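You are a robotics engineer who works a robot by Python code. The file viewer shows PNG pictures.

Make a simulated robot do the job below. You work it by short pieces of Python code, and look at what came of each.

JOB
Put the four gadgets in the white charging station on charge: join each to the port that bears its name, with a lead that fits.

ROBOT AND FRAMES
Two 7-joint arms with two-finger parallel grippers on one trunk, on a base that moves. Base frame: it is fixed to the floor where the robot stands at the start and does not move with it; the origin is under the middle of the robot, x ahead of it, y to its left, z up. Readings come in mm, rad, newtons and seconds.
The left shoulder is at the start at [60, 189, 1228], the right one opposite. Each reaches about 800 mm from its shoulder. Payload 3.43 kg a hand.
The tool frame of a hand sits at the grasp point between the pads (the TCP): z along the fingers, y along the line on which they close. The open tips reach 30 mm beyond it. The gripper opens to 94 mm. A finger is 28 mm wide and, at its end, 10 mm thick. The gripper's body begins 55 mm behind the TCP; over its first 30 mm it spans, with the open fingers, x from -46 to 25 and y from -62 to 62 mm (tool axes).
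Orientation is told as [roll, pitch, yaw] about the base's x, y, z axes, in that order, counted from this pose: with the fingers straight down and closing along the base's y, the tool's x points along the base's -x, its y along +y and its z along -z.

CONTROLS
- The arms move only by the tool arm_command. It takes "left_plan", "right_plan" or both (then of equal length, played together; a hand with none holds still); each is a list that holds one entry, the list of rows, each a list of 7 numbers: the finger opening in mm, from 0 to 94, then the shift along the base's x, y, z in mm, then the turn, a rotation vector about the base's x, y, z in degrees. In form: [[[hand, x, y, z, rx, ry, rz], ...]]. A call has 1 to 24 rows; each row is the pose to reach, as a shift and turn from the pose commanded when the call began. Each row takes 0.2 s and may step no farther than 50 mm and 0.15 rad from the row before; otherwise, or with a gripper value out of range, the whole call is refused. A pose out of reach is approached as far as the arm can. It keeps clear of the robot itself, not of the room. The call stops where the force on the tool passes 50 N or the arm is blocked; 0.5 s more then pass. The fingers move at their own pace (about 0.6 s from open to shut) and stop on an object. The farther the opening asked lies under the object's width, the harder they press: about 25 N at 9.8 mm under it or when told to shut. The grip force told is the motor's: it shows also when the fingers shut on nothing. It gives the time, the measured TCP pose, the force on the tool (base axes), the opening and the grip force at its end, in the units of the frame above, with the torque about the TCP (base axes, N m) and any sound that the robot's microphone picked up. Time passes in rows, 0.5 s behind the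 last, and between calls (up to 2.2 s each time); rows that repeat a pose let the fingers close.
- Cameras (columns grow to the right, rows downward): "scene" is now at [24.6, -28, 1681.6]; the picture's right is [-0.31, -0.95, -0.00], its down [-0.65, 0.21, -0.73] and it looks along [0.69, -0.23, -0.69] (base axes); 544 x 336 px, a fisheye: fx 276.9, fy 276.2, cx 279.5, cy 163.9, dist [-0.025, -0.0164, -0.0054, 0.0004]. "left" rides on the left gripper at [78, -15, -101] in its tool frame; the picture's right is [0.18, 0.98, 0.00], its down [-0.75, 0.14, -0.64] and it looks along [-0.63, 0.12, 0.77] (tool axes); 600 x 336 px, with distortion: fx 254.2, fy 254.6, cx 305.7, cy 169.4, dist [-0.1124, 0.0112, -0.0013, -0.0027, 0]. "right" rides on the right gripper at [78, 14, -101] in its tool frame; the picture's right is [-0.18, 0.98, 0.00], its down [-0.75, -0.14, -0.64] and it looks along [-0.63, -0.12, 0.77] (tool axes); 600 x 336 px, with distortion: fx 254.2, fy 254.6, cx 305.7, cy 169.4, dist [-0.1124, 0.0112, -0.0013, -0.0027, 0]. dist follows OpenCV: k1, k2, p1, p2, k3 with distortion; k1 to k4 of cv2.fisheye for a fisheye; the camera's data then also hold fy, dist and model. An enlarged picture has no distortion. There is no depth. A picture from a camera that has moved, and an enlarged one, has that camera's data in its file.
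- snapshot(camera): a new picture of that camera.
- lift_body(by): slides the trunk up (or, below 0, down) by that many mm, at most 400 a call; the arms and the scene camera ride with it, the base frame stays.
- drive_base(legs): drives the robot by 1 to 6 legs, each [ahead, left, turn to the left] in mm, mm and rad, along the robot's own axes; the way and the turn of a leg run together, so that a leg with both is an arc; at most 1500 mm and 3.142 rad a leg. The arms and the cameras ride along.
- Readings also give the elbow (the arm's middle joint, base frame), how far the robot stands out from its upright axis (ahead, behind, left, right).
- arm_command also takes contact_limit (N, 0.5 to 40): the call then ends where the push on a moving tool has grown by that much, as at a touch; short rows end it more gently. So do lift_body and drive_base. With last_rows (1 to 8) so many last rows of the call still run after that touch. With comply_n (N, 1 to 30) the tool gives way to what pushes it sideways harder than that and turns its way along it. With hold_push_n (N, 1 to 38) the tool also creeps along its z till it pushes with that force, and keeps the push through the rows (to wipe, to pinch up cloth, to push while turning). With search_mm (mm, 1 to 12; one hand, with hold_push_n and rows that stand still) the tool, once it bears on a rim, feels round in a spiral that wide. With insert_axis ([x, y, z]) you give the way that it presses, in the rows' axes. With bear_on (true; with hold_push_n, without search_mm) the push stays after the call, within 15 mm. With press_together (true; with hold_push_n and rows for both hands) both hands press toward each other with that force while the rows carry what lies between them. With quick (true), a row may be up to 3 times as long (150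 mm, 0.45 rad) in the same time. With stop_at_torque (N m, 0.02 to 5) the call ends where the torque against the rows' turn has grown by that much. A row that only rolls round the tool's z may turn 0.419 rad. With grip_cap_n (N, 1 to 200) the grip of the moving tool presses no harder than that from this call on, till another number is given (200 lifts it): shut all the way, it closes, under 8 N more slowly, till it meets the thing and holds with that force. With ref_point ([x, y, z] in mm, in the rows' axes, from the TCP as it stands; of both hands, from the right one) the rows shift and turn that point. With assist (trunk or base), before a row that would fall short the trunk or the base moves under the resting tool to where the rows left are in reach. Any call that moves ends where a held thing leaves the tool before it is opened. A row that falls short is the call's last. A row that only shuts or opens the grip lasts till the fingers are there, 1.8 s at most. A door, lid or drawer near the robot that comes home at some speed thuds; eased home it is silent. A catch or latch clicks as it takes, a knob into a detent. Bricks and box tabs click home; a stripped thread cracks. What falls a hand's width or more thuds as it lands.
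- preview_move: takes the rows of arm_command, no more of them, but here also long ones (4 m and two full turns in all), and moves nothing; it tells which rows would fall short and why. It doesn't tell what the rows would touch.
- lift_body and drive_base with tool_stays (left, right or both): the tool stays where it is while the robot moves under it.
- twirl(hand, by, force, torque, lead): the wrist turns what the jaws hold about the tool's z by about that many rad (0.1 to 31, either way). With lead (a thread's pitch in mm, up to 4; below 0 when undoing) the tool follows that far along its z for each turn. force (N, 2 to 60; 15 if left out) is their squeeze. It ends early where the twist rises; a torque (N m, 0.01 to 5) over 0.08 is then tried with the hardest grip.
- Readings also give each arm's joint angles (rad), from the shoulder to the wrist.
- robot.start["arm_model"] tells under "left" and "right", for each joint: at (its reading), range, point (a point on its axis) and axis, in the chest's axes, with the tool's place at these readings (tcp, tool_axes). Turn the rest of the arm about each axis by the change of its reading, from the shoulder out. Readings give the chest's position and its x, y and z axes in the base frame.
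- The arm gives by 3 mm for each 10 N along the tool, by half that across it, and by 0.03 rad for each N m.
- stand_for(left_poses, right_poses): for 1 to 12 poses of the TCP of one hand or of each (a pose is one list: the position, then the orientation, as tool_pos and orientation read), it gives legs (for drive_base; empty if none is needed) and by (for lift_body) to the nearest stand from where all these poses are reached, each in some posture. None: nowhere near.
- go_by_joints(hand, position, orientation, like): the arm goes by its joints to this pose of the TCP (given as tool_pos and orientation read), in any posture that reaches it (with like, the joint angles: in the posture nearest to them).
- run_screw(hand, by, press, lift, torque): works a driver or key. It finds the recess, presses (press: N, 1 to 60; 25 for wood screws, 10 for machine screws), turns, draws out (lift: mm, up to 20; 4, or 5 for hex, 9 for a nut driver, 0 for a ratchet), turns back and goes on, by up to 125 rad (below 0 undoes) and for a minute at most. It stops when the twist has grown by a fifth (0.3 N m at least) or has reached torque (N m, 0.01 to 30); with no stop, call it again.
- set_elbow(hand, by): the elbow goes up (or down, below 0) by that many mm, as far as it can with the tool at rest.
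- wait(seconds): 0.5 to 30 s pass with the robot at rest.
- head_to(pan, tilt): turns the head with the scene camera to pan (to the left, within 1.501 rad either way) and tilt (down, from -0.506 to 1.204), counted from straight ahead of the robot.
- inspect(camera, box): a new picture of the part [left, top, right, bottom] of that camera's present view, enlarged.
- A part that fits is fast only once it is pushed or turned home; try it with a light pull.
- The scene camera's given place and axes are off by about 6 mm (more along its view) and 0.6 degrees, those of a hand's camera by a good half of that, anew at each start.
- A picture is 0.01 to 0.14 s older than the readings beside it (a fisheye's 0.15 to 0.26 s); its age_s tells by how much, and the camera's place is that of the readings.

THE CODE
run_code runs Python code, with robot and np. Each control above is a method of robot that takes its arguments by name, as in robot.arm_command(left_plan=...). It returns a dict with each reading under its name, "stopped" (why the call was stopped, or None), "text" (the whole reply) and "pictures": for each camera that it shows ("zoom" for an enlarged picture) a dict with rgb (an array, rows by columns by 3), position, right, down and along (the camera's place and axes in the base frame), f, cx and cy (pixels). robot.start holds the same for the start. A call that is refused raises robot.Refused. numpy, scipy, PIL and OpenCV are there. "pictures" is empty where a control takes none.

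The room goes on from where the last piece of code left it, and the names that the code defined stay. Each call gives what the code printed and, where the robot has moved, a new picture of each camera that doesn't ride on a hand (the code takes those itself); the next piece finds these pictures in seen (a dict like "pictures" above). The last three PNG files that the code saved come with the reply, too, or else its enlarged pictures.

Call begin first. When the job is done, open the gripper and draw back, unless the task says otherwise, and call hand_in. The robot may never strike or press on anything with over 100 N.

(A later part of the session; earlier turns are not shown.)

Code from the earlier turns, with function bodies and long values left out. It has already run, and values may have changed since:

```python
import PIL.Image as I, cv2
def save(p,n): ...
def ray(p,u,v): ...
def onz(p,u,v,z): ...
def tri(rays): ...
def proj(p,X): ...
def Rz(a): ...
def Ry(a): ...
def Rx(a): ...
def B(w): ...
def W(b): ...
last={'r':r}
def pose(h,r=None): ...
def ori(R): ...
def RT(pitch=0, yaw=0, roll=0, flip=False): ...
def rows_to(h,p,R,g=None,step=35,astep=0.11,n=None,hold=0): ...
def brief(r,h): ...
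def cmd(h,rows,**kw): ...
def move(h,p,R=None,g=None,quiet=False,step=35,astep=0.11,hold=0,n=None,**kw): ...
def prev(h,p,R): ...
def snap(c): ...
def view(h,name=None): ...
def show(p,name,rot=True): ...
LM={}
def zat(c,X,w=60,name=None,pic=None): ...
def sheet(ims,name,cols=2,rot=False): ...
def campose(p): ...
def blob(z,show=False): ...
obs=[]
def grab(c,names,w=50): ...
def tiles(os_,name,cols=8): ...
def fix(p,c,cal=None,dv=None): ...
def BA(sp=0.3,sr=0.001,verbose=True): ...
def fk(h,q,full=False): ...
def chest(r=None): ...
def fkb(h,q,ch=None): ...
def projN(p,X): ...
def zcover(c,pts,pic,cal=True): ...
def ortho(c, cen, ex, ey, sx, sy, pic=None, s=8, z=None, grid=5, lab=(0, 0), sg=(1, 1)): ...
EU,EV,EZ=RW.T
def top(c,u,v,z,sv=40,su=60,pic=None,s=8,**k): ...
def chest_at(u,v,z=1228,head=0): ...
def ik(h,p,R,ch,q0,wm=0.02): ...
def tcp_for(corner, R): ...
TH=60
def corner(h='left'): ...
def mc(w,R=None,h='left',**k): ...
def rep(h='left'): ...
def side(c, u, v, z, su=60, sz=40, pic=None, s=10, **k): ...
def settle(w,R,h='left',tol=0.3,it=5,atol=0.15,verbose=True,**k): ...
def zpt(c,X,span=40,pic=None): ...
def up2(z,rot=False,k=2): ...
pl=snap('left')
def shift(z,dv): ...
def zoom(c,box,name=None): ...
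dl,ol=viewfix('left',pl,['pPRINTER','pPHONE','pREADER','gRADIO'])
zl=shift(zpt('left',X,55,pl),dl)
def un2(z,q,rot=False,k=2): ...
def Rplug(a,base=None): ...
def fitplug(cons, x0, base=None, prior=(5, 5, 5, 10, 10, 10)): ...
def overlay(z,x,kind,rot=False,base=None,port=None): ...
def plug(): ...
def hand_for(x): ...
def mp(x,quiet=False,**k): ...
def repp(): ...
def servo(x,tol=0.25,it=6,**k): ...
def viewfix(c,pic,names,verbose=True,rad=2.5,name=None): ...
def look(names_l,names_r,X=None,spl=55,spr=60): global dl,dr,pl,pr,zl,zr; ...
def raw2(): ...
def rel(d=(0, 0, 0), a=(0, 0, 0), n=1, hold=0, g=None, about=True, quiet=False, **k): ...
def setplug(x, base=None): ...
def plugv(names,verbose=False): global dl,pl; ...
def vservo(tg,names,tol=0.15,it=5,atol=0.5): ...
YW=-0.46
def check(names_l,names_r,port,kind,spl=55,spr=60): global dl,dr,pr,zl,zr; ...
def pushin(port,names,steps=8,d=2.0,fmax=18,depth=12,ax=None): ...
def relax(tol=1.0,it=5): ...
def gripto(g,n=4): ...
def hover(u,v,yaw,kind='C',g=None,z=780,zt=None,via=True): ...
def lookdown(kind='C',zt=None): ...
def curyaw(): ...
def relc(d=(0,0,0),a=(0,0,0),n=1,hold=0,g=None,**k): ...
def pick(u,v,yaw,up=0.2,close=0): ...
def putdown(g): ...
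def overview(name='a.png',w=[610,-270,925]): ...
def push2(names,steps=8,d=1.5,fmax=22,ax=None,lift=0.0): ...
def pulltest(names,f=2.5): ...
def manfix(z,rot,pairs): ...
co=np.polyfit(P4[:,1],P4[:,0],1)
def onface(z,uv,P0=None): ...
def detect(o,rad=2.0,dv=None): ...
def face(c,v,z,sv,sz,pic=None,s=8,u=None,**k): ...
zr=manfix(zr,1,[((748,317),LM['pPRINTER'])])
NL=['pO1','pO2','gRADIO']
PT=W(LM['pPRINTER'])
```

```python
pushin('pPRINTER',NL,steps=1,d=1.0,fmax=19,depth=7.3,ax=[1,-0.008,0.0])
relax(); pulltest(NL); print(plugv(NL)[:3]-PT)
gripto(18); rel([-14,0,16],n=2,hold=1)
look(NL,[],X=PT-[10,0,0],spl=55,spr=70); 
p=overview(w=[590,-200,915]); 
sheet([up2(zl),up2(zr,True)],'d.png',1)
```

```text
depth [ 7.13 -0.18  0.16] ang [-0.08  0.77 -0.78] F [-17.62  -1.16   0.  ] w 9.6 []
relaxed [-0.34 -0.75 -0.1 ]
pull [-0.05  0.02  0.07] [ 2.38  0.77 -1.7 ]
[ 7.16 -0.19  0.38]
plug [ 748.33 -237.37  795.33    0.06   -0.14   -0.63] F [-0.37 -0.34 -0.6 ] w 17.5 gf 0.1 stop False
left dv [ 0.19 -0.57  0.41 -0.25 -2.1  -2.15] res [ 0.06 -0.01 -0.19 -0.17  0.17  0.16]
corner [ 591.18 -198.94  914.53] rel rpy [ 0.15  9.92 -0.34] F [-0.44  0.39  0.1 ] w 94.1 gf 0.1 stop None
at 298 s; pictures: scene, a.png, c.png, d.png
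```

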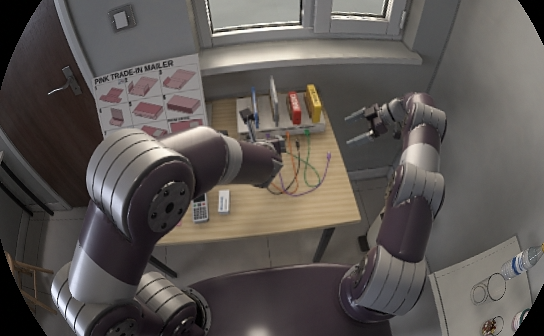

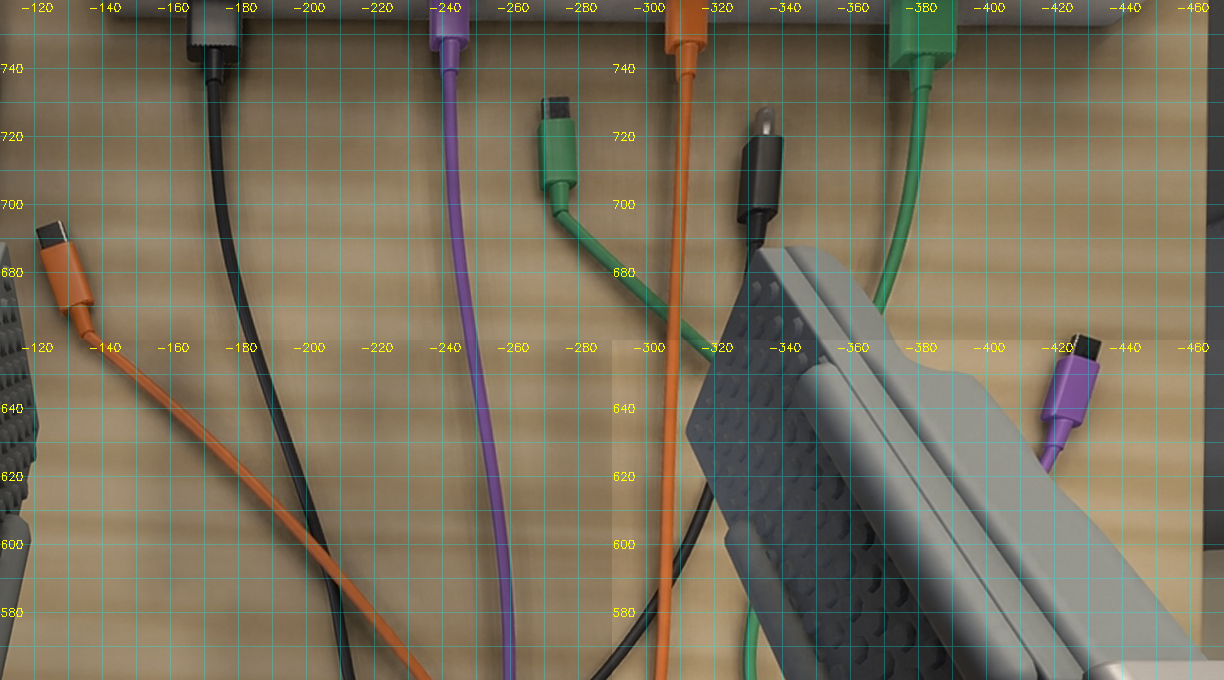

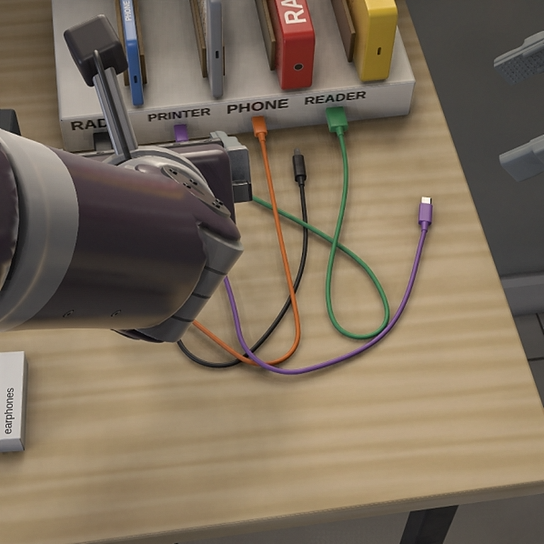

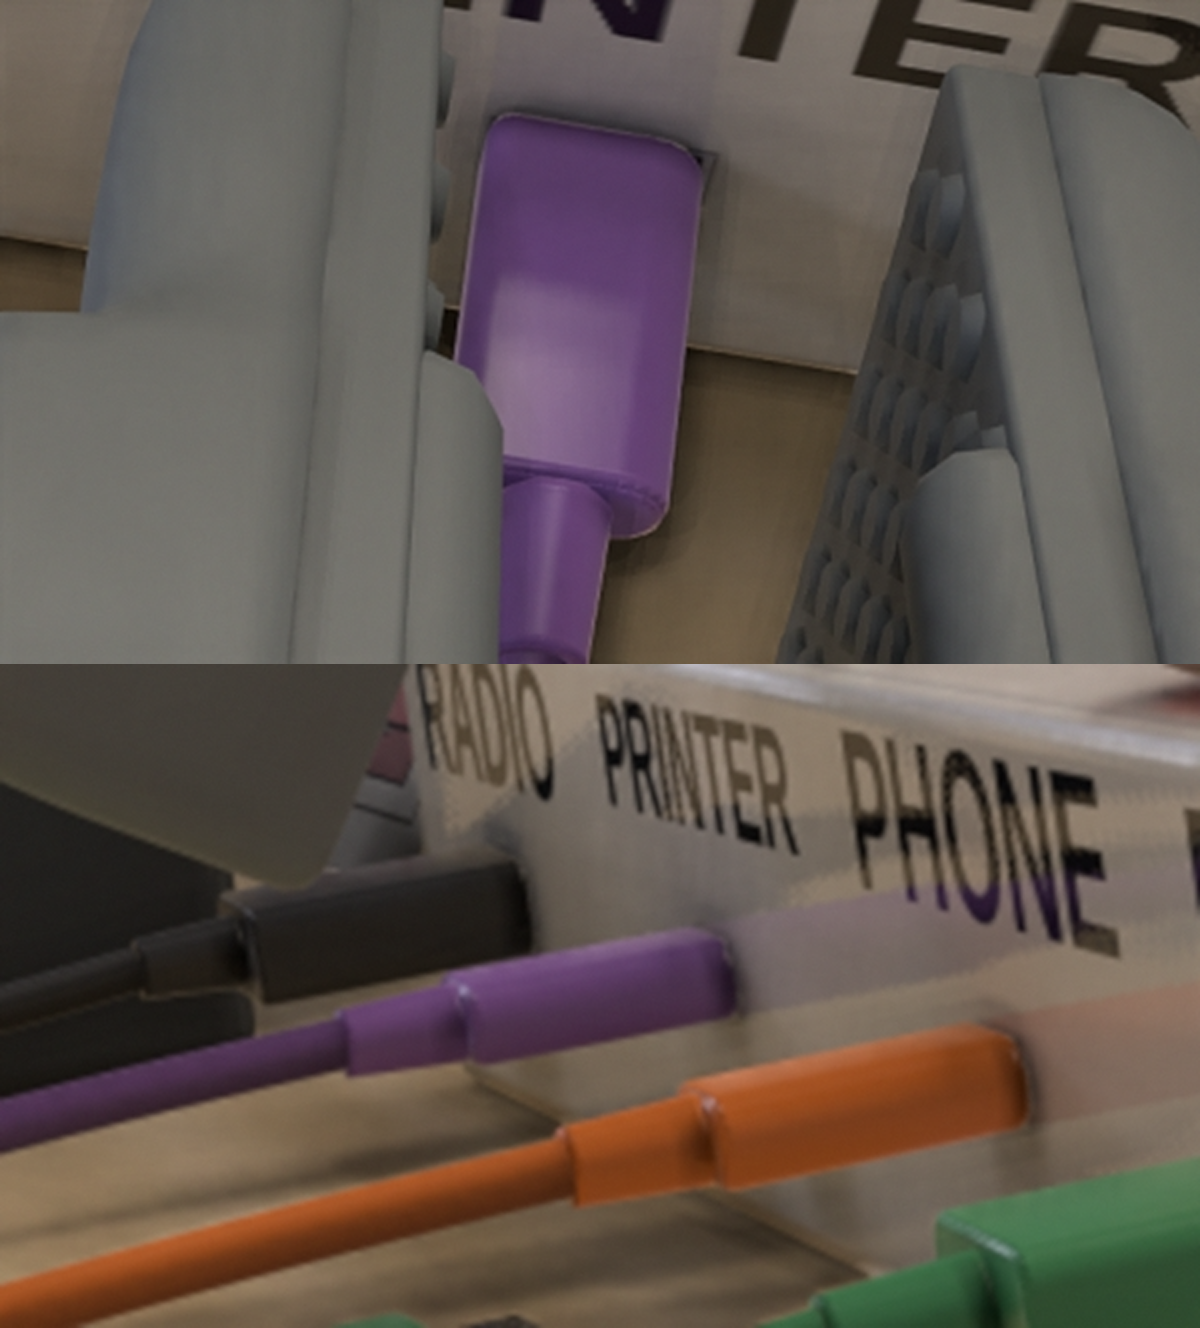

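```python
P=B([800,-520,960]); R=RT(25,yaw=70)
prev('right',P,R)
print(last['r']['right_joint angles'])
q,ep,er,m=ik('right',P,R,chest(),np.array(last['r']['right_joint angles'])); print(q,ep,er,m)
zoom('scene',[232,65,332,145],'a.png')
mc([740,-290,990],RT(35,flip=True),hold=1)
p=snap('left'); save(p,'b.png')
zoom('left',[130,0,480,200],'c.png')
```

```text
right hand would fall short: row 4, 5, 6 (row 4: the arm is stretched; short by 19.0 mm and 0.035 rad; no clear posture reaches the last pose from here; it does with the base 100.0 mm ahead and 0.0 to the left; it does with the tool turned by [-0.07, -0.471, -0.227] rad about the base axes; with assist the robot looks for a place from which the rows are in reach)
[0.55, 1.314, -0.052, 0.939, -2.33, -1.354, 0.906]
[ 0.36  1.4  -0.21  0.34 -2.7  -1.43  1.57] 8.93198738700693 0.18311599177786128 0.16716725058473347
corner [ 739.52 -291.92  990.98] rel rpy [-0.05 24.99  0.15] F [-0.18  0.14  0.2 ] w 94.1 gf 0.1 stop None
at 300 s; pictures: scene, a.png, b.png, c.png
```

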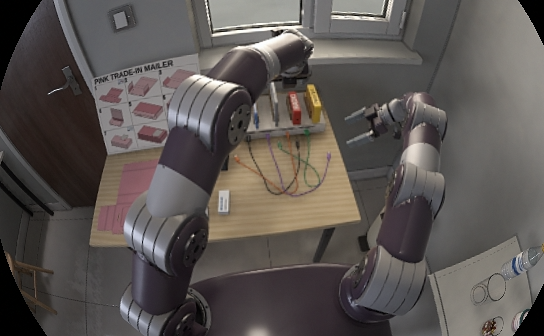

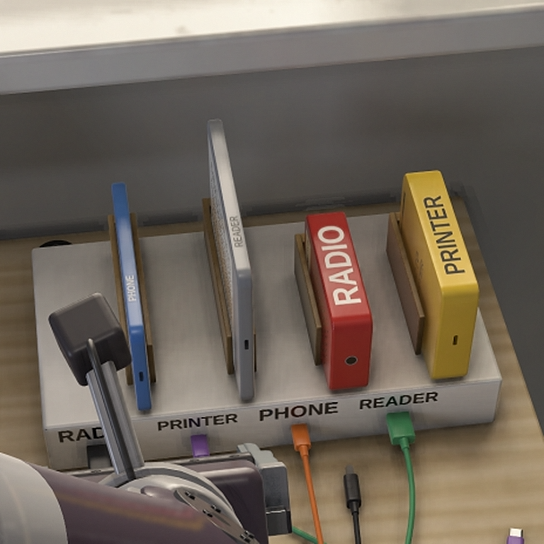

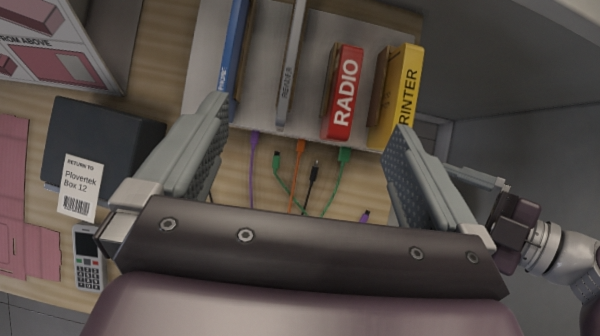

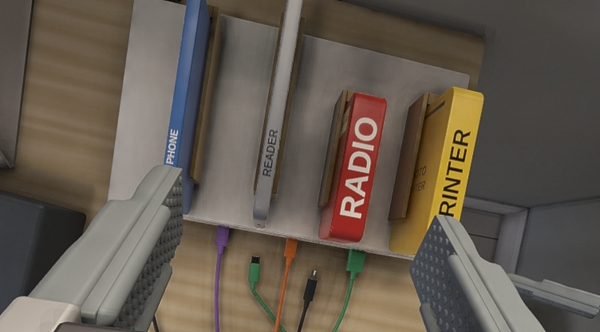

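```python
zoom('left',[310,25,430,92],'a.png')
r=move('right',B([715,-520,880]),RT(40,yaw=55),hold=1)
p=snap('right'); show(p,'b.png')
z=zpt('right',B([860,-400,830]),200,p); I.fromarray(up2(z,True)).save('c.png')
```

```text
right W [ 716.06 -520.7   878.9 ] rpy [  0.23 -40.11  54.95] F [-0.28  0.15 -0.7 ] w 94.0 gf 0.0 stop None
   > right joints allow a turn about the tool's z of: [1.745, -4.189]
at 301 s; pictures: scene, a.png, b.png, c.png
```

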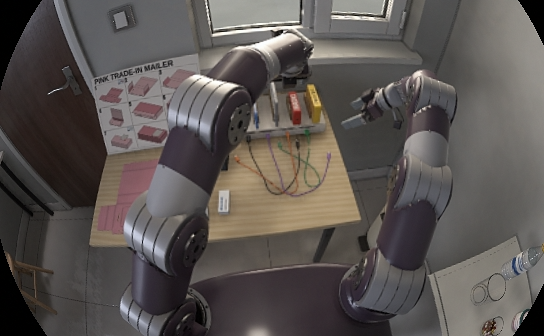

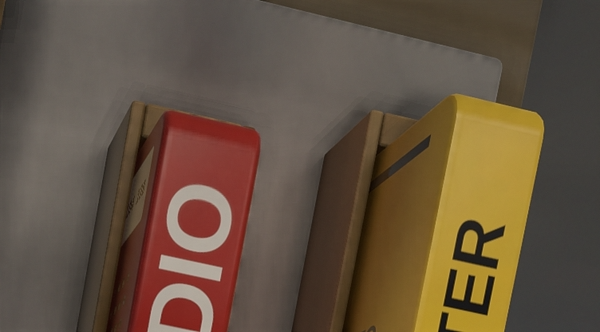

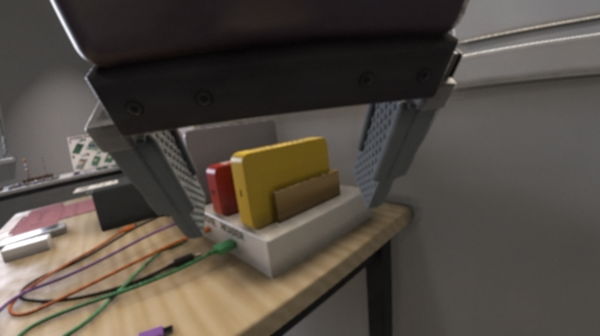

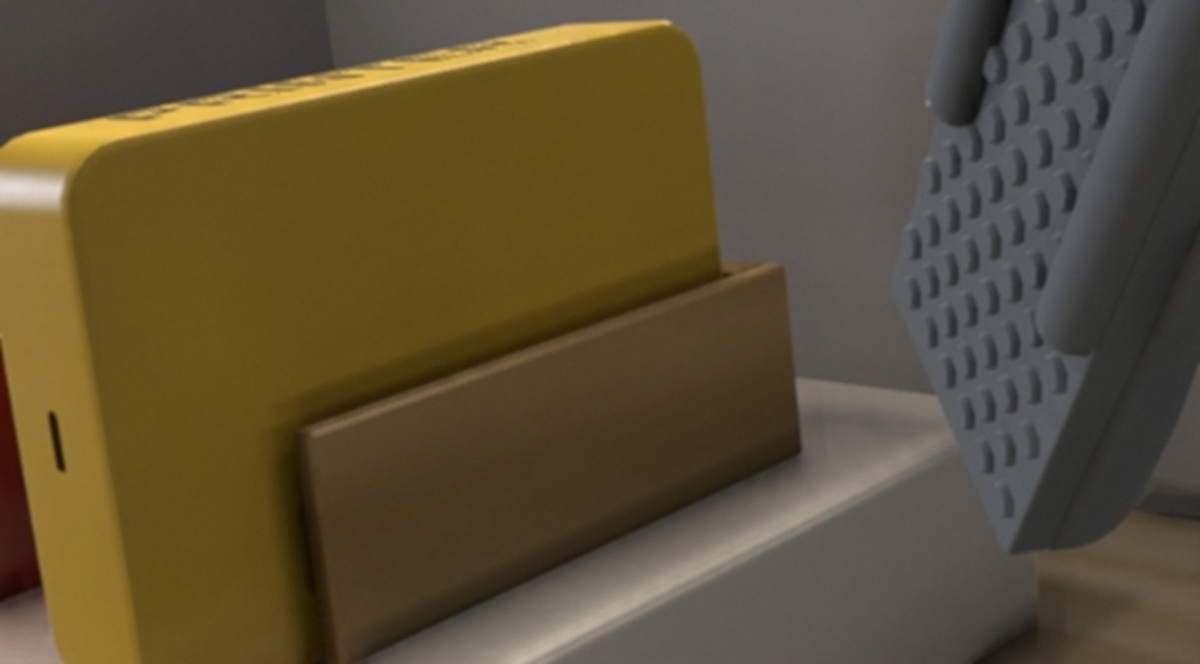

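```python
r=move('right',B([660,-600,900]),RT(42,yaw=65))
mc([660,-200,900],RT(TH,yaw=15,flip=True),g=20)
hover(672,-133.5,21.5,'C',g=20)
```

```text
right W [ 660.12 -599.52  898.9 ] rpy [ -0.06 -42.06  64.97] F [-0.33 -0.14  0.1 ] w 94.0 gf 0.0 stop None
   > right joints allow a turn about the tool's z of: [1.92, -4.014]
corner [ 659.38 -199.64  899.06] rel rpy [ 0.11 -0.22 15.13] F [-0.67  0.23  0.4 ] w 19.9 gf 0.0 stop None
corner [ 672.25 -133.02  779.72] rel rpy [-0.17 -0.1  21.57] F [-0.25 -0.26  0.2 ] w 19.9 gf 0.0 stop None
[-0.583, 0.569, 0.955, 1.274, 1.166, -0.881, 2.784]
at 307 s; pictures: scene, b.png, a.png
```

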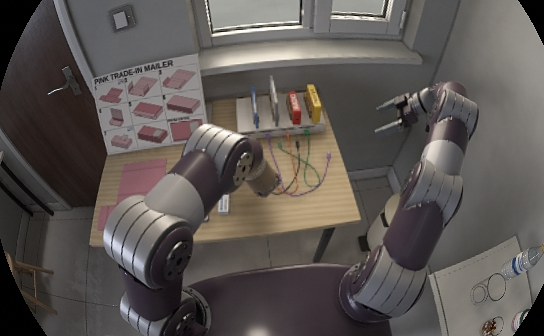

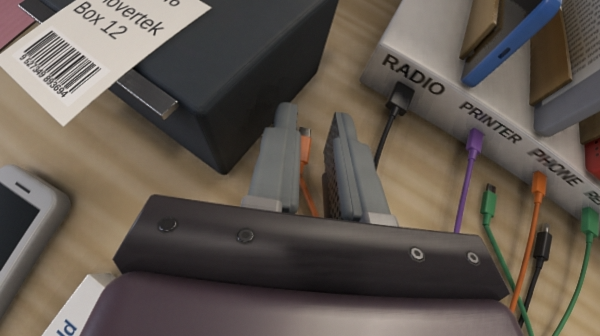

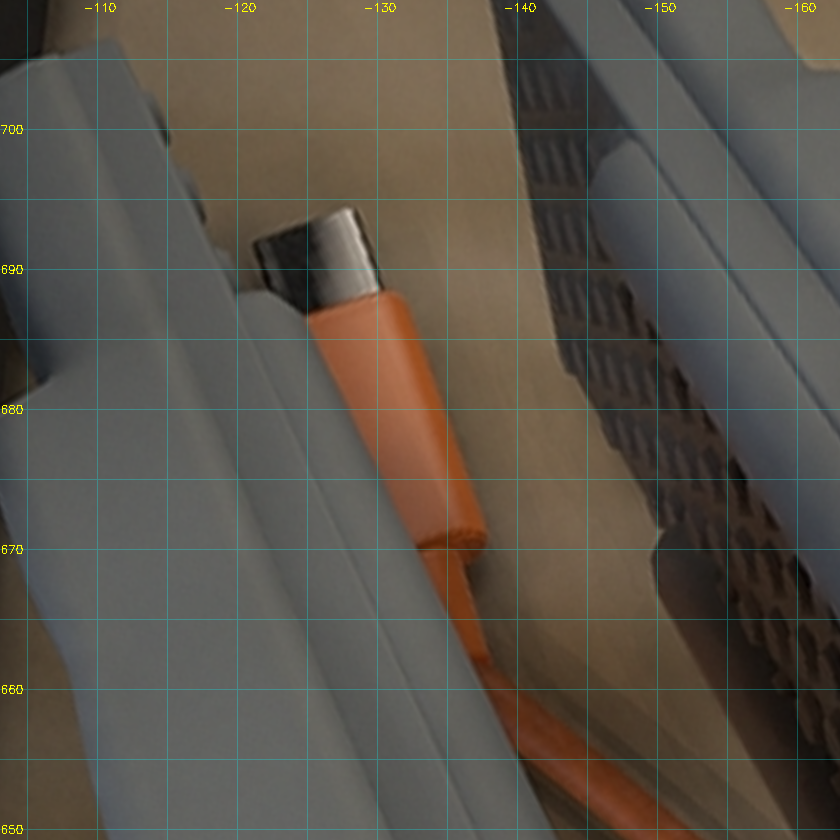

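```python
pick(675.6,-131.3,20.5)
relc([0,-2,25],n=2,hold=1); rep()
mc([685,-175,860],RT(TH,yaw=8,flip=True),step=15)
RR=RT(TH,yaw=YW,roll=90,flip=True)
prev('left',tcp_for(B([700,-207,865]),RR),RR)
look([],[],X=corner()+[14,1,1],spl=45,spr=60); raw2()
```

```text
corner [ 675.14 -131.47  765.62] rel rpy [-0.11 -0.1  20.58] F [0.19 0.47 0.1 ] w 19.9 gf 0.0 stop stopped in row 10 (left hand): the force on the tool changed by as much as was asked; the commanded pose now lies on the row's line, as far along as the tool got
   > stopped in row 10 (left hand): the force on the tool changed by as much as was asked; the commanded pose now lies on the row's line, as far along as the tool got
corner [ 674.87 -132.41  763.64] rel rpy [ 0.   -0.16 20.49] F [-0.19 -0.47 -0.2 ] w 9.4 gf 24.6 stop None
corner [ 675.52 -133.85  788.64] rel rpy [ 0.   -0.16 20.49] F [ 0.66  0.79 -0.2 ] w 9.4 gf 24.9 stop None
corner [ 684.66 -174.89  859.32] rel rpy [0.23 0.24 7.99] F [0.06 0.29 0.2 ] w 9.4 gf 24.6 stop None
every row is in reach
at 314 s; pictures: scene, a.png, b.png
```

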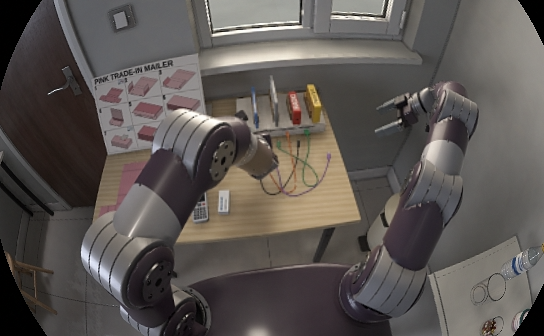

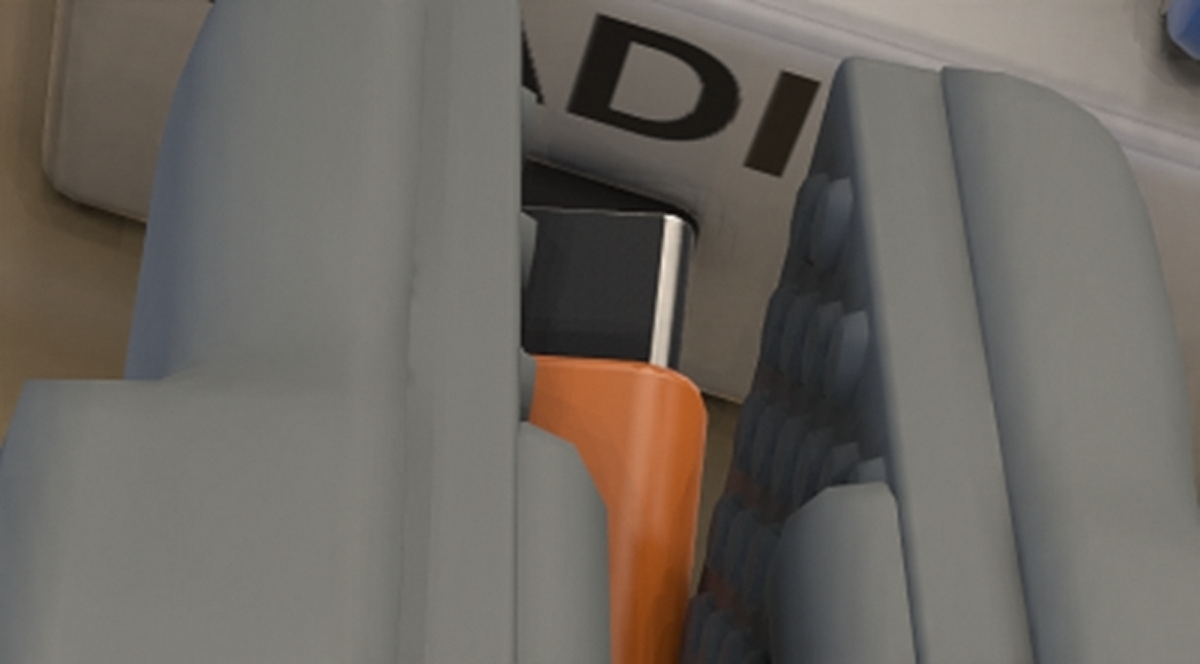

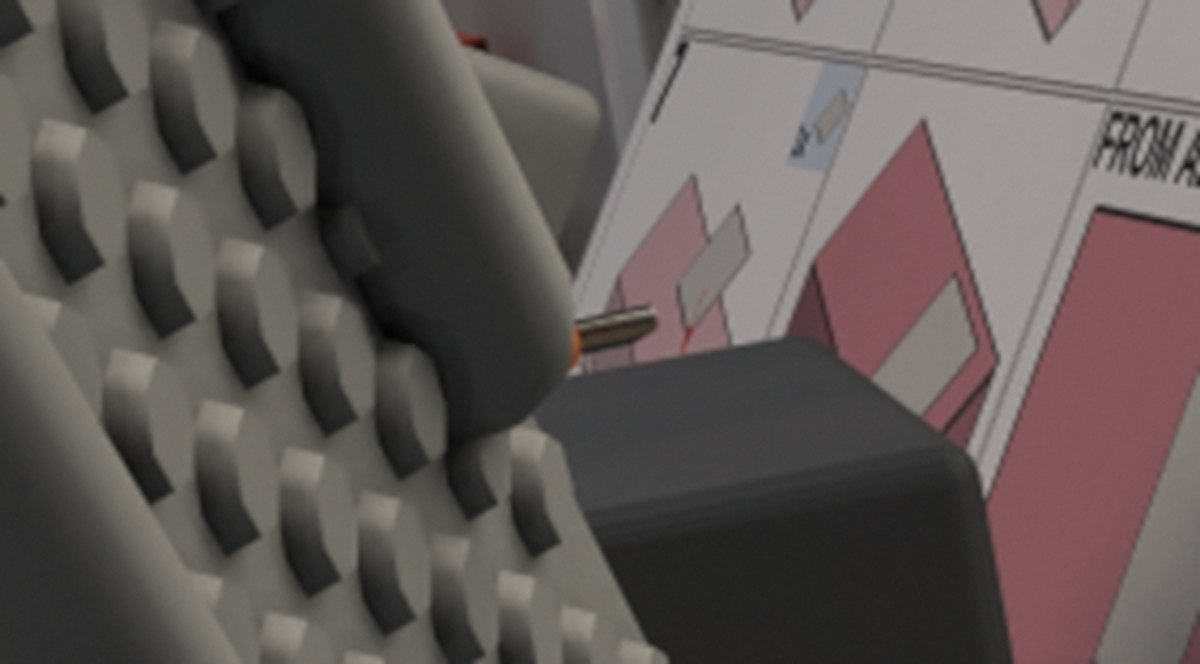

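```python
mc([700,-209,800],RT(TH,yaw=5,flip=True),step=15)
mc([700,-209,778],RT(TH,yaw=5,flip=True),step=10,contact_limit=5)
c=corner(); dz=760-c[2]; r=relc([0,0,dz],n=int(abs(dz)/2)+1,contact_limit=3); rep()
gripto(21); relc([0,0,14],n=2,hold=1); rep()
lookdown('C')
```

```text
corner [ 699.85 -209.54  800.92] rel rpy [-0.09 -0.1   5.16] F [ 0.21 -1.06 -0.7 ] w 9.4 gf 25.4 stop None
corner [ 698.94 -208.87  778.21] rel rpy [-0.06 -0.05  5.09] F [-0.08  0.12  0.6 ] w 9.4 gf 25.3 stop None
corner [ 701.1  -208.87  763.82] rel rpy [-0.09 -0.1   5.1 ] F [ 0.53  0.1  -0.3 ] w 9.4 gf 24.7 stop stopped in row 10 (left hand): the force on the tool changed by as much as was asked; the commanded pose now lies on the row's line, as far along as the tool got
   > stopped in row 10 (left hand): the force on the tool changed by as much as was asked; the commanded pose now lies on the row's line, as far along as the tool got
corner [ 698.65 -209.24  777.29] rel rpy [-0.03  0.01  5.03] F [ 0.65  0.18 -0.1 ] w 21.3 gf 0.0 stop None
at 321 s; pictures: scene, b.png, a.png
```

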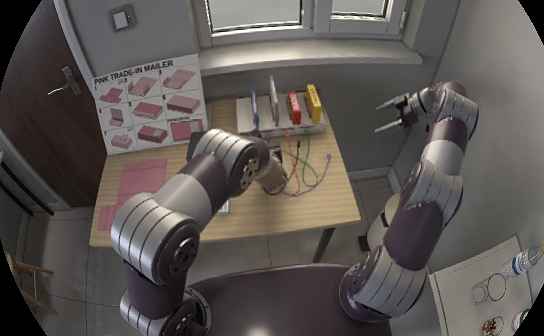

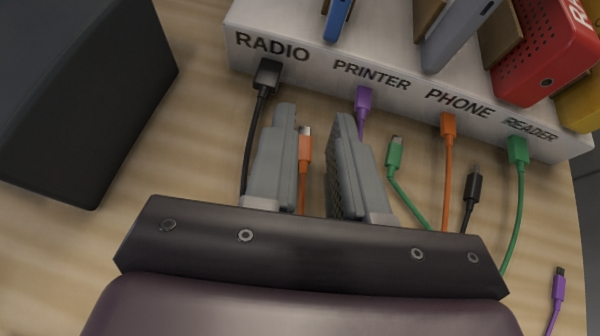

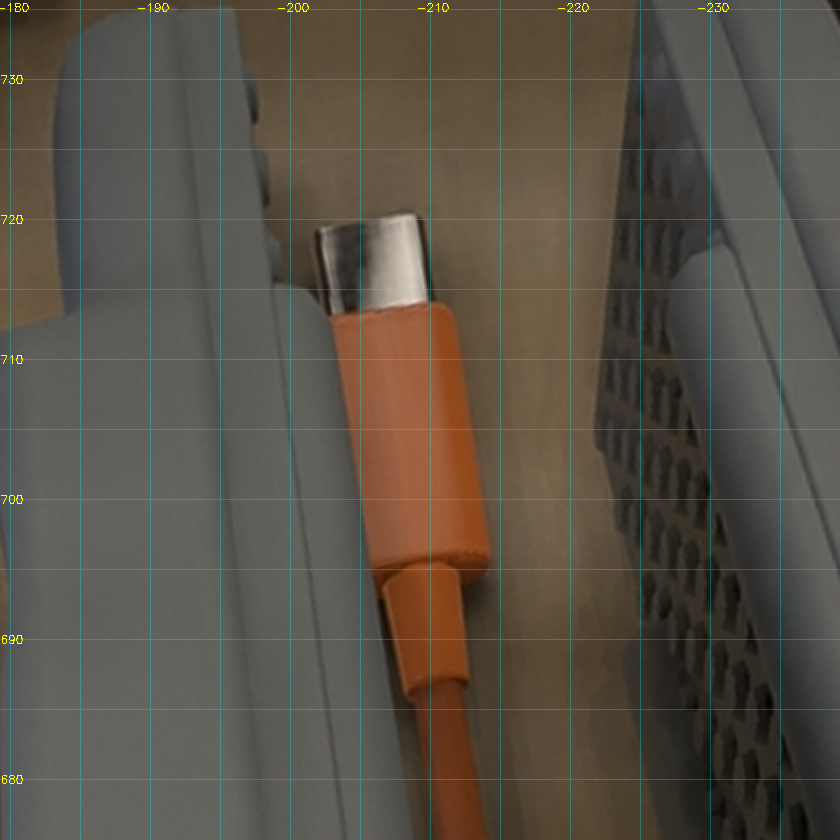

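```python
def pick(u,v,yaw,up=0.0):
    c=corner(); dy=yaw-curyaw()
    relc([u-c[0],v-c[1],0],[0,0,dy if abs(dy)>0.7 else 0],n=max(1,int(abs(dy)/5)+1),hold=1)
    dz=760-c[2]; r=relc([0,0,dz],n=int(abs(dz)/2)+1,contact_limit=3); rep()
    r=cmd('left',[[0,0,0,up,0,0,0]]*4,grip_cap_n=6); rep()
    r=cmd('left',[[0,0,0,0,0,0,0]]*3,grip_cap_n=200); rep()
    lookdown('C',765.5)
pick(700.1,-209.2,7.8)
```

```text
corner [ 701.66 -208.39  762.97] rel rpy [0.09 0.07 7.86] F [-0.25 -0.26  1.2 ] w 21.4 gf 0.1 stop stopped in row 9 (left hand): the force on the tool changed by as much as was asked; the commanded pose now lies on the row's line, as far along as the tool got
   > stopped in row 9 (left hand): the force on the tool changed by as much as was asked; the commanded pose now lies on the row's line, as far along as the tool got
corner [ 701.56 -208.23  762.99] rel rpy [-0.17  0.01  7.64] F [-0.37 -0.34  0.8 ] w 9.8 gf 12.2 stop None
corner [ 701.43 -208.88  762.99] rel rpy [-0.11  0.01  7.69] F [-0.4   0.58 -0.7 ] w 9.5 gf 25.0 stop None
at 327 s; pictures: scene, b.png, a.png
```

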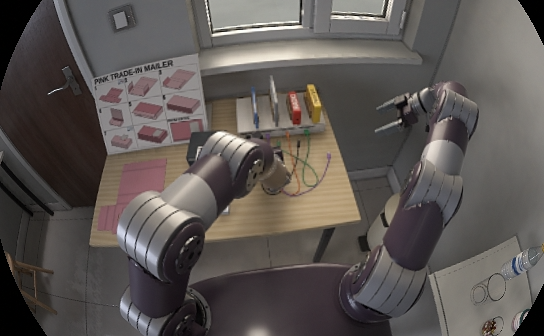

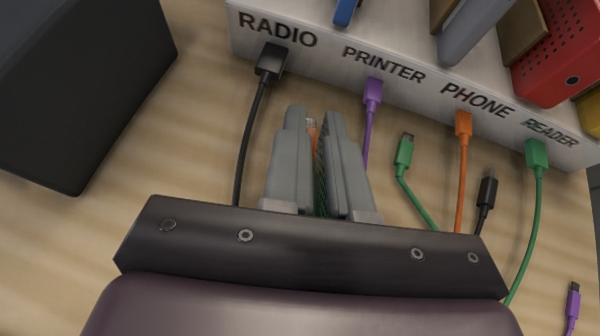

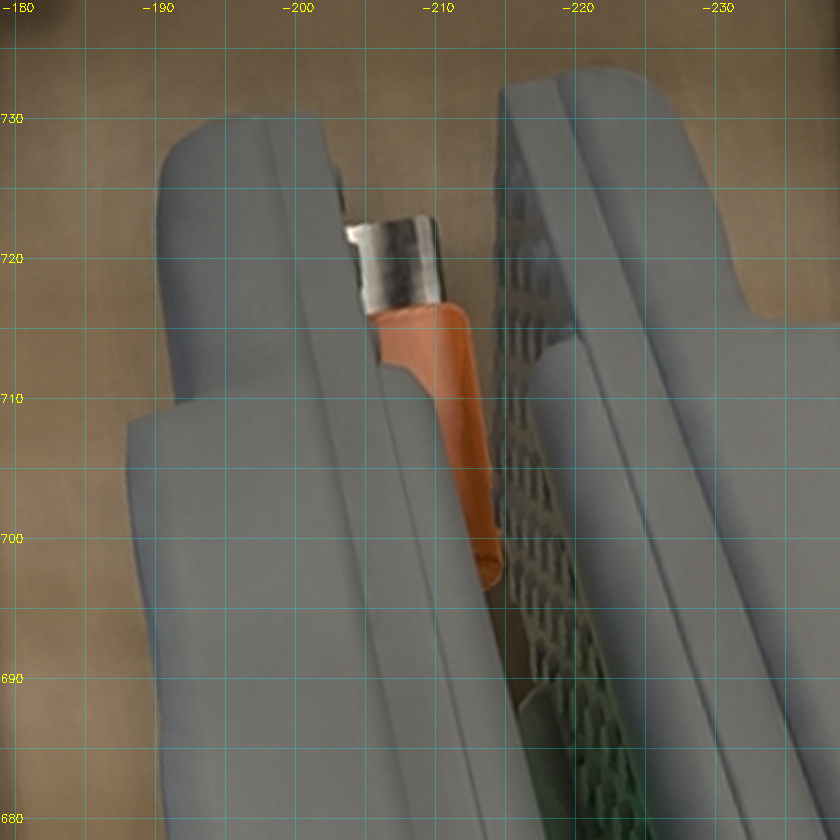

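```python
relc([0,0,25],n=2,hold=1)
mc([690,-207,875],RT(TH,yaw=3,flip=True),step=20)
r=mc([700,-207,870],RR,astep=0.09,hold=1); print(r['left_joint angles'])
p=snap('left'); save(p,'a.png')
def cam_of(P,R,c='right'):
    s=1 if c=='right' else -1
    Rc=R@np.array([[-0.18*s,0.98,0],[-0.75,-0.14*s,-0.64],[-0.63,-0.12*s,0.77]]).T
    return dict(position=P+R@np.array([78,14*s,-101.]),right=Rc[:,0],down=Rc[:,1],along=Rc[:,2],f=254.2,fy=254.6,cx=305.7,cy=169.4,model='radial',dist=[-0.1124,0.0112,-0.0013,-0.0027,0])
def obs_top(tg,q0,campos,yaws=(0,20,40,60,80),pitches=(0,10,20),rolls=(-20,0,20)):
    out=[]
    for yaw in yaws:
      for pit in pitches:
        for rl in rolls:
            R=RT(pit,yaw=yaw,roll=rl); P=B(campos)-R@np.array([78,14,-101.]); uv=proj(cam_of(P,R),B(tg))
            if not((25<uv[1]<80 and 150<uv[0]<480) or (25<uv[1]<180 and 270<uv[0]<370)): continue
            q,ep,er,m=ik('right',P,R,chest(),q0)
            if ep<1 and er<0.01: out.append((m,yaw,pit,rl,W(P),uv,q))
    out.sort(key=lambda t:-t[0])
    for o in out[:6]: print(*o)
    return out
out=obs_top([745,-207,840],np.array(last['r']['right_joint angles']),[665,-225,1070])
print(); out2=obs_top([745,-207,840],np.array([-0.2,0.8,0.3,1.2,0,0.7,0]),[665,-225,1070],yaws=(-20,0,20,40))
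```

```text
corner [ 689.41 -206.58  875.72] rel rpy [-0.11 -0.1   2.81] F [ 0.25  0.77 -0.8 ] w 9.5 gf 24.8 stop None
corner [ 700.63 -206.13  869.11] rel rpy [89.94  0.22 -0.19] F [-0.8   0.05 -0.2 ] w 9.4 gf 24.6 stop None
[-0.796, 1.056, 0.497, 1.068, 1.349, -1.442, 1.068]
0.0003865278002406214 20 10 20 [ 748.11 -177.48  984.47] [213.27  54.39] [-0.22  1.13 -0.05  0.54 -2.77 -1.39  3.  ]
at 333 s; pictures: scene, a.png
```

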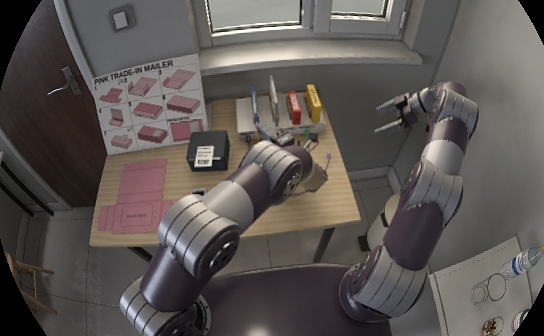

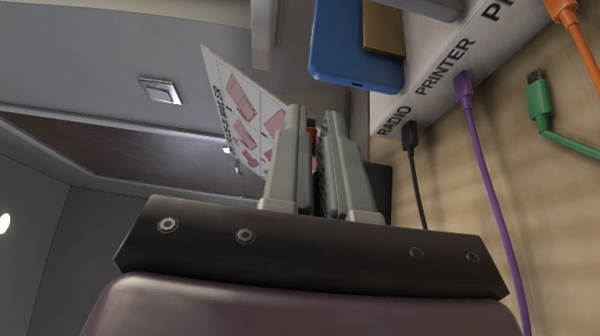

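```python
zoom('scene',[238,108,283,153],'a.png')
for cp in ([600,-230,1050],[560,-240,1080],[620,-290,1060]):
    print(cp); out=obs_top([745,-207,840],np.array(last['r']['right_joint angles']),cp,yaws=(20,45,70),pitches=(10,25),rolls=(0,20))
    print(' other'); out2=obs_top([745,-207,840],np.array([-0.2,0.8,0.3,1.2,0,0.7,0]),cp,yaws=(0,25),pitches=(15,25),rolls=(0,))
print([W(p) for p in fkb('left',last['r']['left_joint angles'])[2]])
```

```text
[600, -230, 1050]
0.2816707002360781 20 25 20 [ 704.19 -184.76  990.17] [209.28  63.22] [-0.22  0.63  0.08  1.37 -2.57 -0.72  2.72]
 other
0.3052398821660339 25 25 0 [ 708.67 -194.77  991.43] [269.45  30.93] [-0.32  0.6   0.1   1.36  0.08  0.65 -0.17]
0.1081266603829324 0 15 0 [ 701.48 -244.    972.63] [345.61  71.36] [-0.28  0.68  0.04  1.32 -0.1   0.85  0.34]
0.0952530421647041 25 15 0 [ 697.89 -199.8   972.63] [279.72  79.63] [-0.32  0.71  0.04  1.27  0.04  0.86 -0.13]
[560, -240, 1080]
0.2961110597006109 20 25 20 [ 664.19 -194.76 1020.17] [217.88  77.32] [-0.22  0.48  0.06  1.56 -2.56 -0.71  2.71]
3.4143354810112214e-11 45 25 0 [ 650.07 -169.73 1021.43] [211.43  38.14] [-0.35  0.45  0.09  1.52 -2.86 -0.7   2.53]
 other
0.31626059185773503 25 25 0 [ 668.67 -204.77 1021.43] [272.85  47.11] [-0.33  0.45  0.08  1.54  0.08  0.64 -0.16]
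0.30719026802607763 0 25 0 [ 673.38 -254.   1021.43] [346.4   35.79] [-0.3   0.43  0.08  1.58 -0.21  0.65  0.44]
0.12694435702993556 0 15 0 [ 661.48 -254.   1002.63] [352.39  84.8 ] [-0.29  0.51  0.04  1.5  -0.1   0.83  0.34]
0.11954870857487987 25 15 0 [ 657.89 -209.8  1002.63] [282.42  94.45] [-0.33  0.54  0.04  1.46  0.03  0.84 -0.12]
[620, -290, 1060]
0.3232531934774303 45 25 20 [ 695.31 -204.97 1000.17] [206.93  60.27] [-0.14  0.69  0.13  1.14 -2.54 -1.09  2.31]
0.3000354591007701 20 25 20 [ 724.19 -244.76 1000.17] [269.1   29.86] [-0.09  0.65  0.09  1.29 -2.56 -0.83  2.63]
0.1391531549097409 20 10 20 [ 703.11 -242.48  974.47] [283.79 101.57] [-0.12  0.76  0.11  1.08 -2.72 -1.13  2.77]
0.05076058029386754 45 25 0 [ 710.07 -219.73 1001.43] [282.2   27.47] [-0.21  0.6   0.12  1.29 -2.81 -0.79  2.37]
 other
0.06964269838545534 0 15 0 [ 721.48 -304.    982.63] [407.55  36.4 ] [-0.15  0.7   0.03  1.27 -0.05  0.89  0.18]
0.04920554062956317 25 15 0 [ 717.89 -259.8   982.63] [343.69  68.59] [-0.2   0.72  0.02  1.24  0.08  0.91 -0.28]
[array([179.8 ,  -2.08, 942.58]), array([ 179.93,   -2.2 , 1042.58]), array([ 276.63, -101.03, 1120.45]), array([ 388.14, -214.89, 1088.39]), array([ 439.18, -267.12, 1030.38]), array([ 503.09, -332.21,  870.69]), array([ 563.86, -297.47,  870.46])]
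at 333 s; pictures: a.png
```

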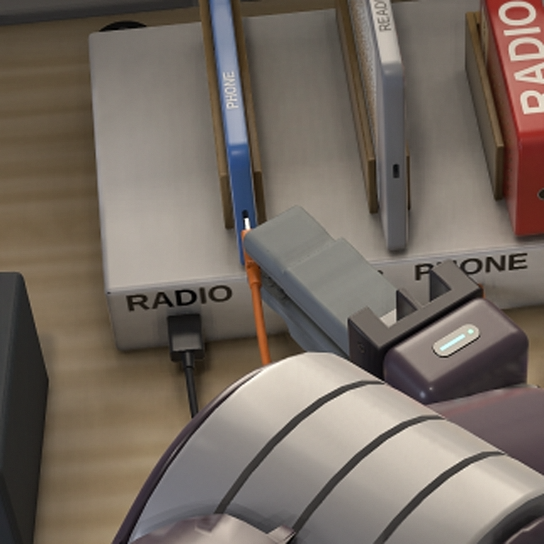

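```python
GP=W(LM['gPHONE'])
r=mc([GP[0]-34,GP[1],GP[2]+0.5],RR,step=10,hold=1,contact_limit=4)
def topobs(cp,yaw=28,pit=25,rl=20):
    R=RT(pit,yaw=yaw,roll=rl); return B(cp)-R@np.array([78,14,-101.]),R
P,R=topobs([615,-225,1055])
r=move('right',B([660,-540,1040]),RT(35,yaw=55,roll=10)); print(r['right_joint angles'])
prev('right',P+[0,0,30],R)
```

```text
corner [ 723.2  -207.11  839.47] rel rpy [89.86 -0.1  -1.  ] F [-0.32  0.47  0.9 ] w 9.4 gf 24.3 stop None
right W [ 661.12 -539.06 1038.7 ] rpy [ 12.38 -34.49  48.19] F [0.68 0.89 1.1 ] w 94.0 gf 0.0 stop None
   > right joints allow a turn about the tool's z of: [1.396, -4.538]
[0.56, 0.826, -0.129, 1.159, -2.519, -1.454, 1.545]
every row is in reach
at 338 s; pictures: scene
```

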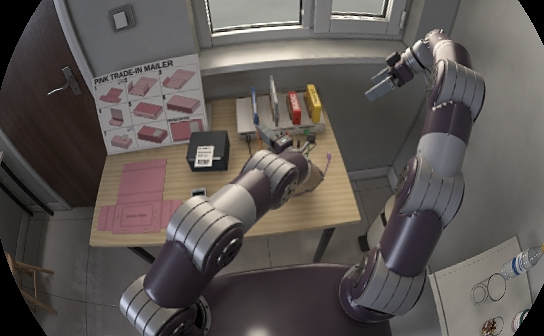

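```python
r=move('right',P+[0,0,30],R,contact_limit=8); r=move('right',P,R,hold=1); print(r['right_joint angles'])
pl=snap('left'); pr=snap('right'); sheet([pl['rgb'],pr['rgb'][::-1,::-1]],'d.png',1)
X=B(corner()+[24,0,0])
zl=zpt('left',X,50,pl); zr=zpt('right',X,60,pr); raw2(); I.open('d.png').save('d.png')
```

```text
right W [ 712.31 -167.52 1027.5 ] rpy [ 21.49 -23.26  18.74] F [-0.29  0.06 -0.2 ] w 94.0 gf 0.1 stop None
   > right joints allow a turn about the tool's z of: [0.175, -5.585]
right W [ 710.93 -165.12  995.2 ] rpy [ 22.12 -23.49  19.02] F [ 1.15  0.19 -0.6 ] w 94.0 gf 0.1 stop None
   > right joints allow a turn about the tool's z of: [0.349, -5.585]
[-0.234, 0.745, -0.037, 1.312, -2.555, -0.836, 2.623]
at 354 s; pictures: scene, a.png, b.png, d.png
```

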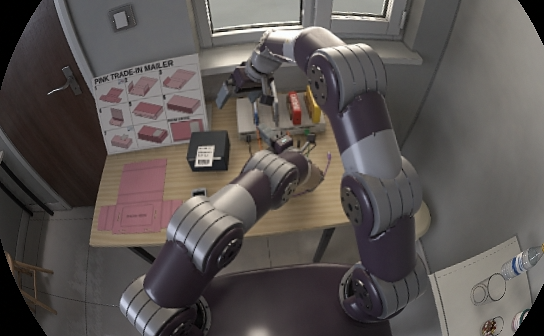

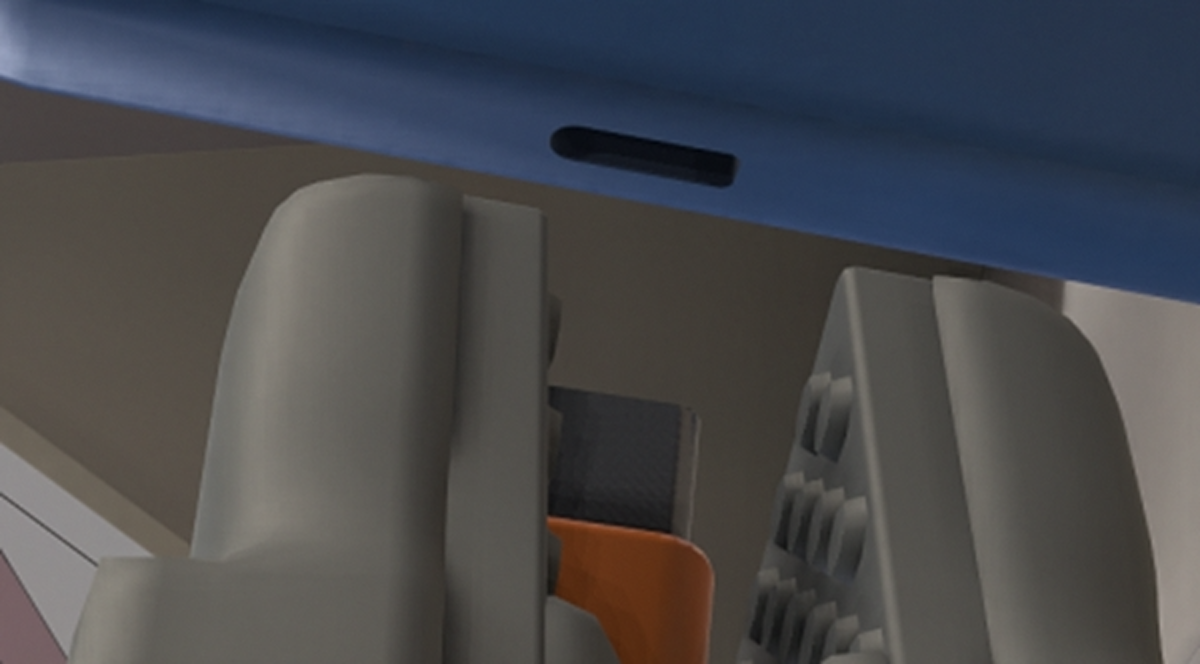

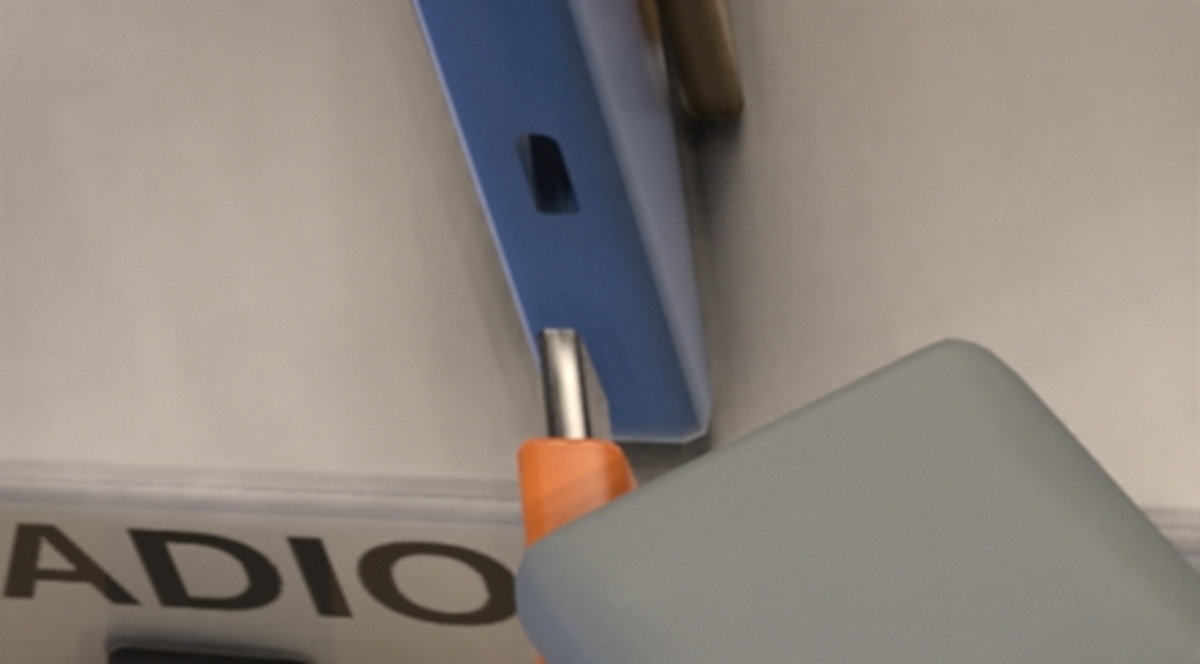

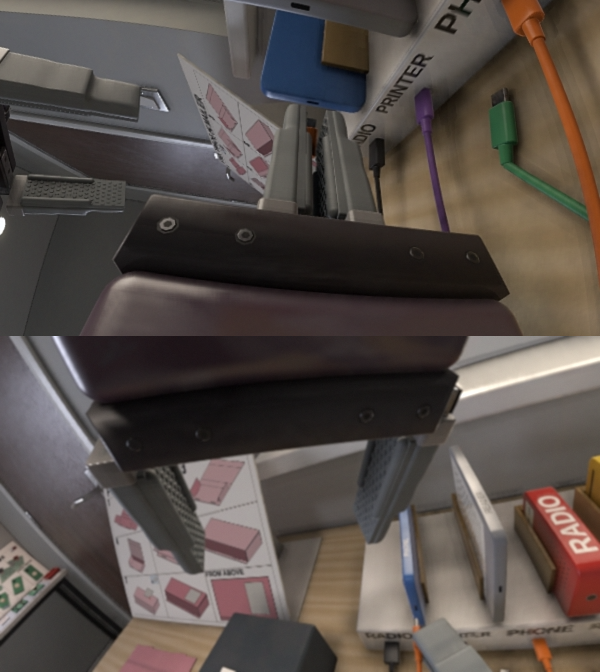

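```python
ims=[]
for n in ['gPHONE','gREADER']:
    g=W(LM[n]); ims.append(face('right',g[1],g[2],16,20,pr,s=20,u=g[0],grid=2))
g=W(LM['gPHONE']); ims.append(face('left',g[1],g[2],16,20,pl,s=20,u=g[0],grid=2))
for i in [15,20]:
    o=obs[i]; g=W(LM[o['name']]); ims.append(face('right',g[1],g[2],16,20,s=20,u=g[0],grid=2,z=fix(o['z'],'right')) if False else ortho('right',LM[o['name']],-EV,EZ,16,20,s=20,z=fix(o['z'],'right'),grid=2,lab=(g[1],g[2]),sg=(-1,1))[0])
sheet(ims,'a.png',5)
```

```text
at 354 s; pictures: a.png
```

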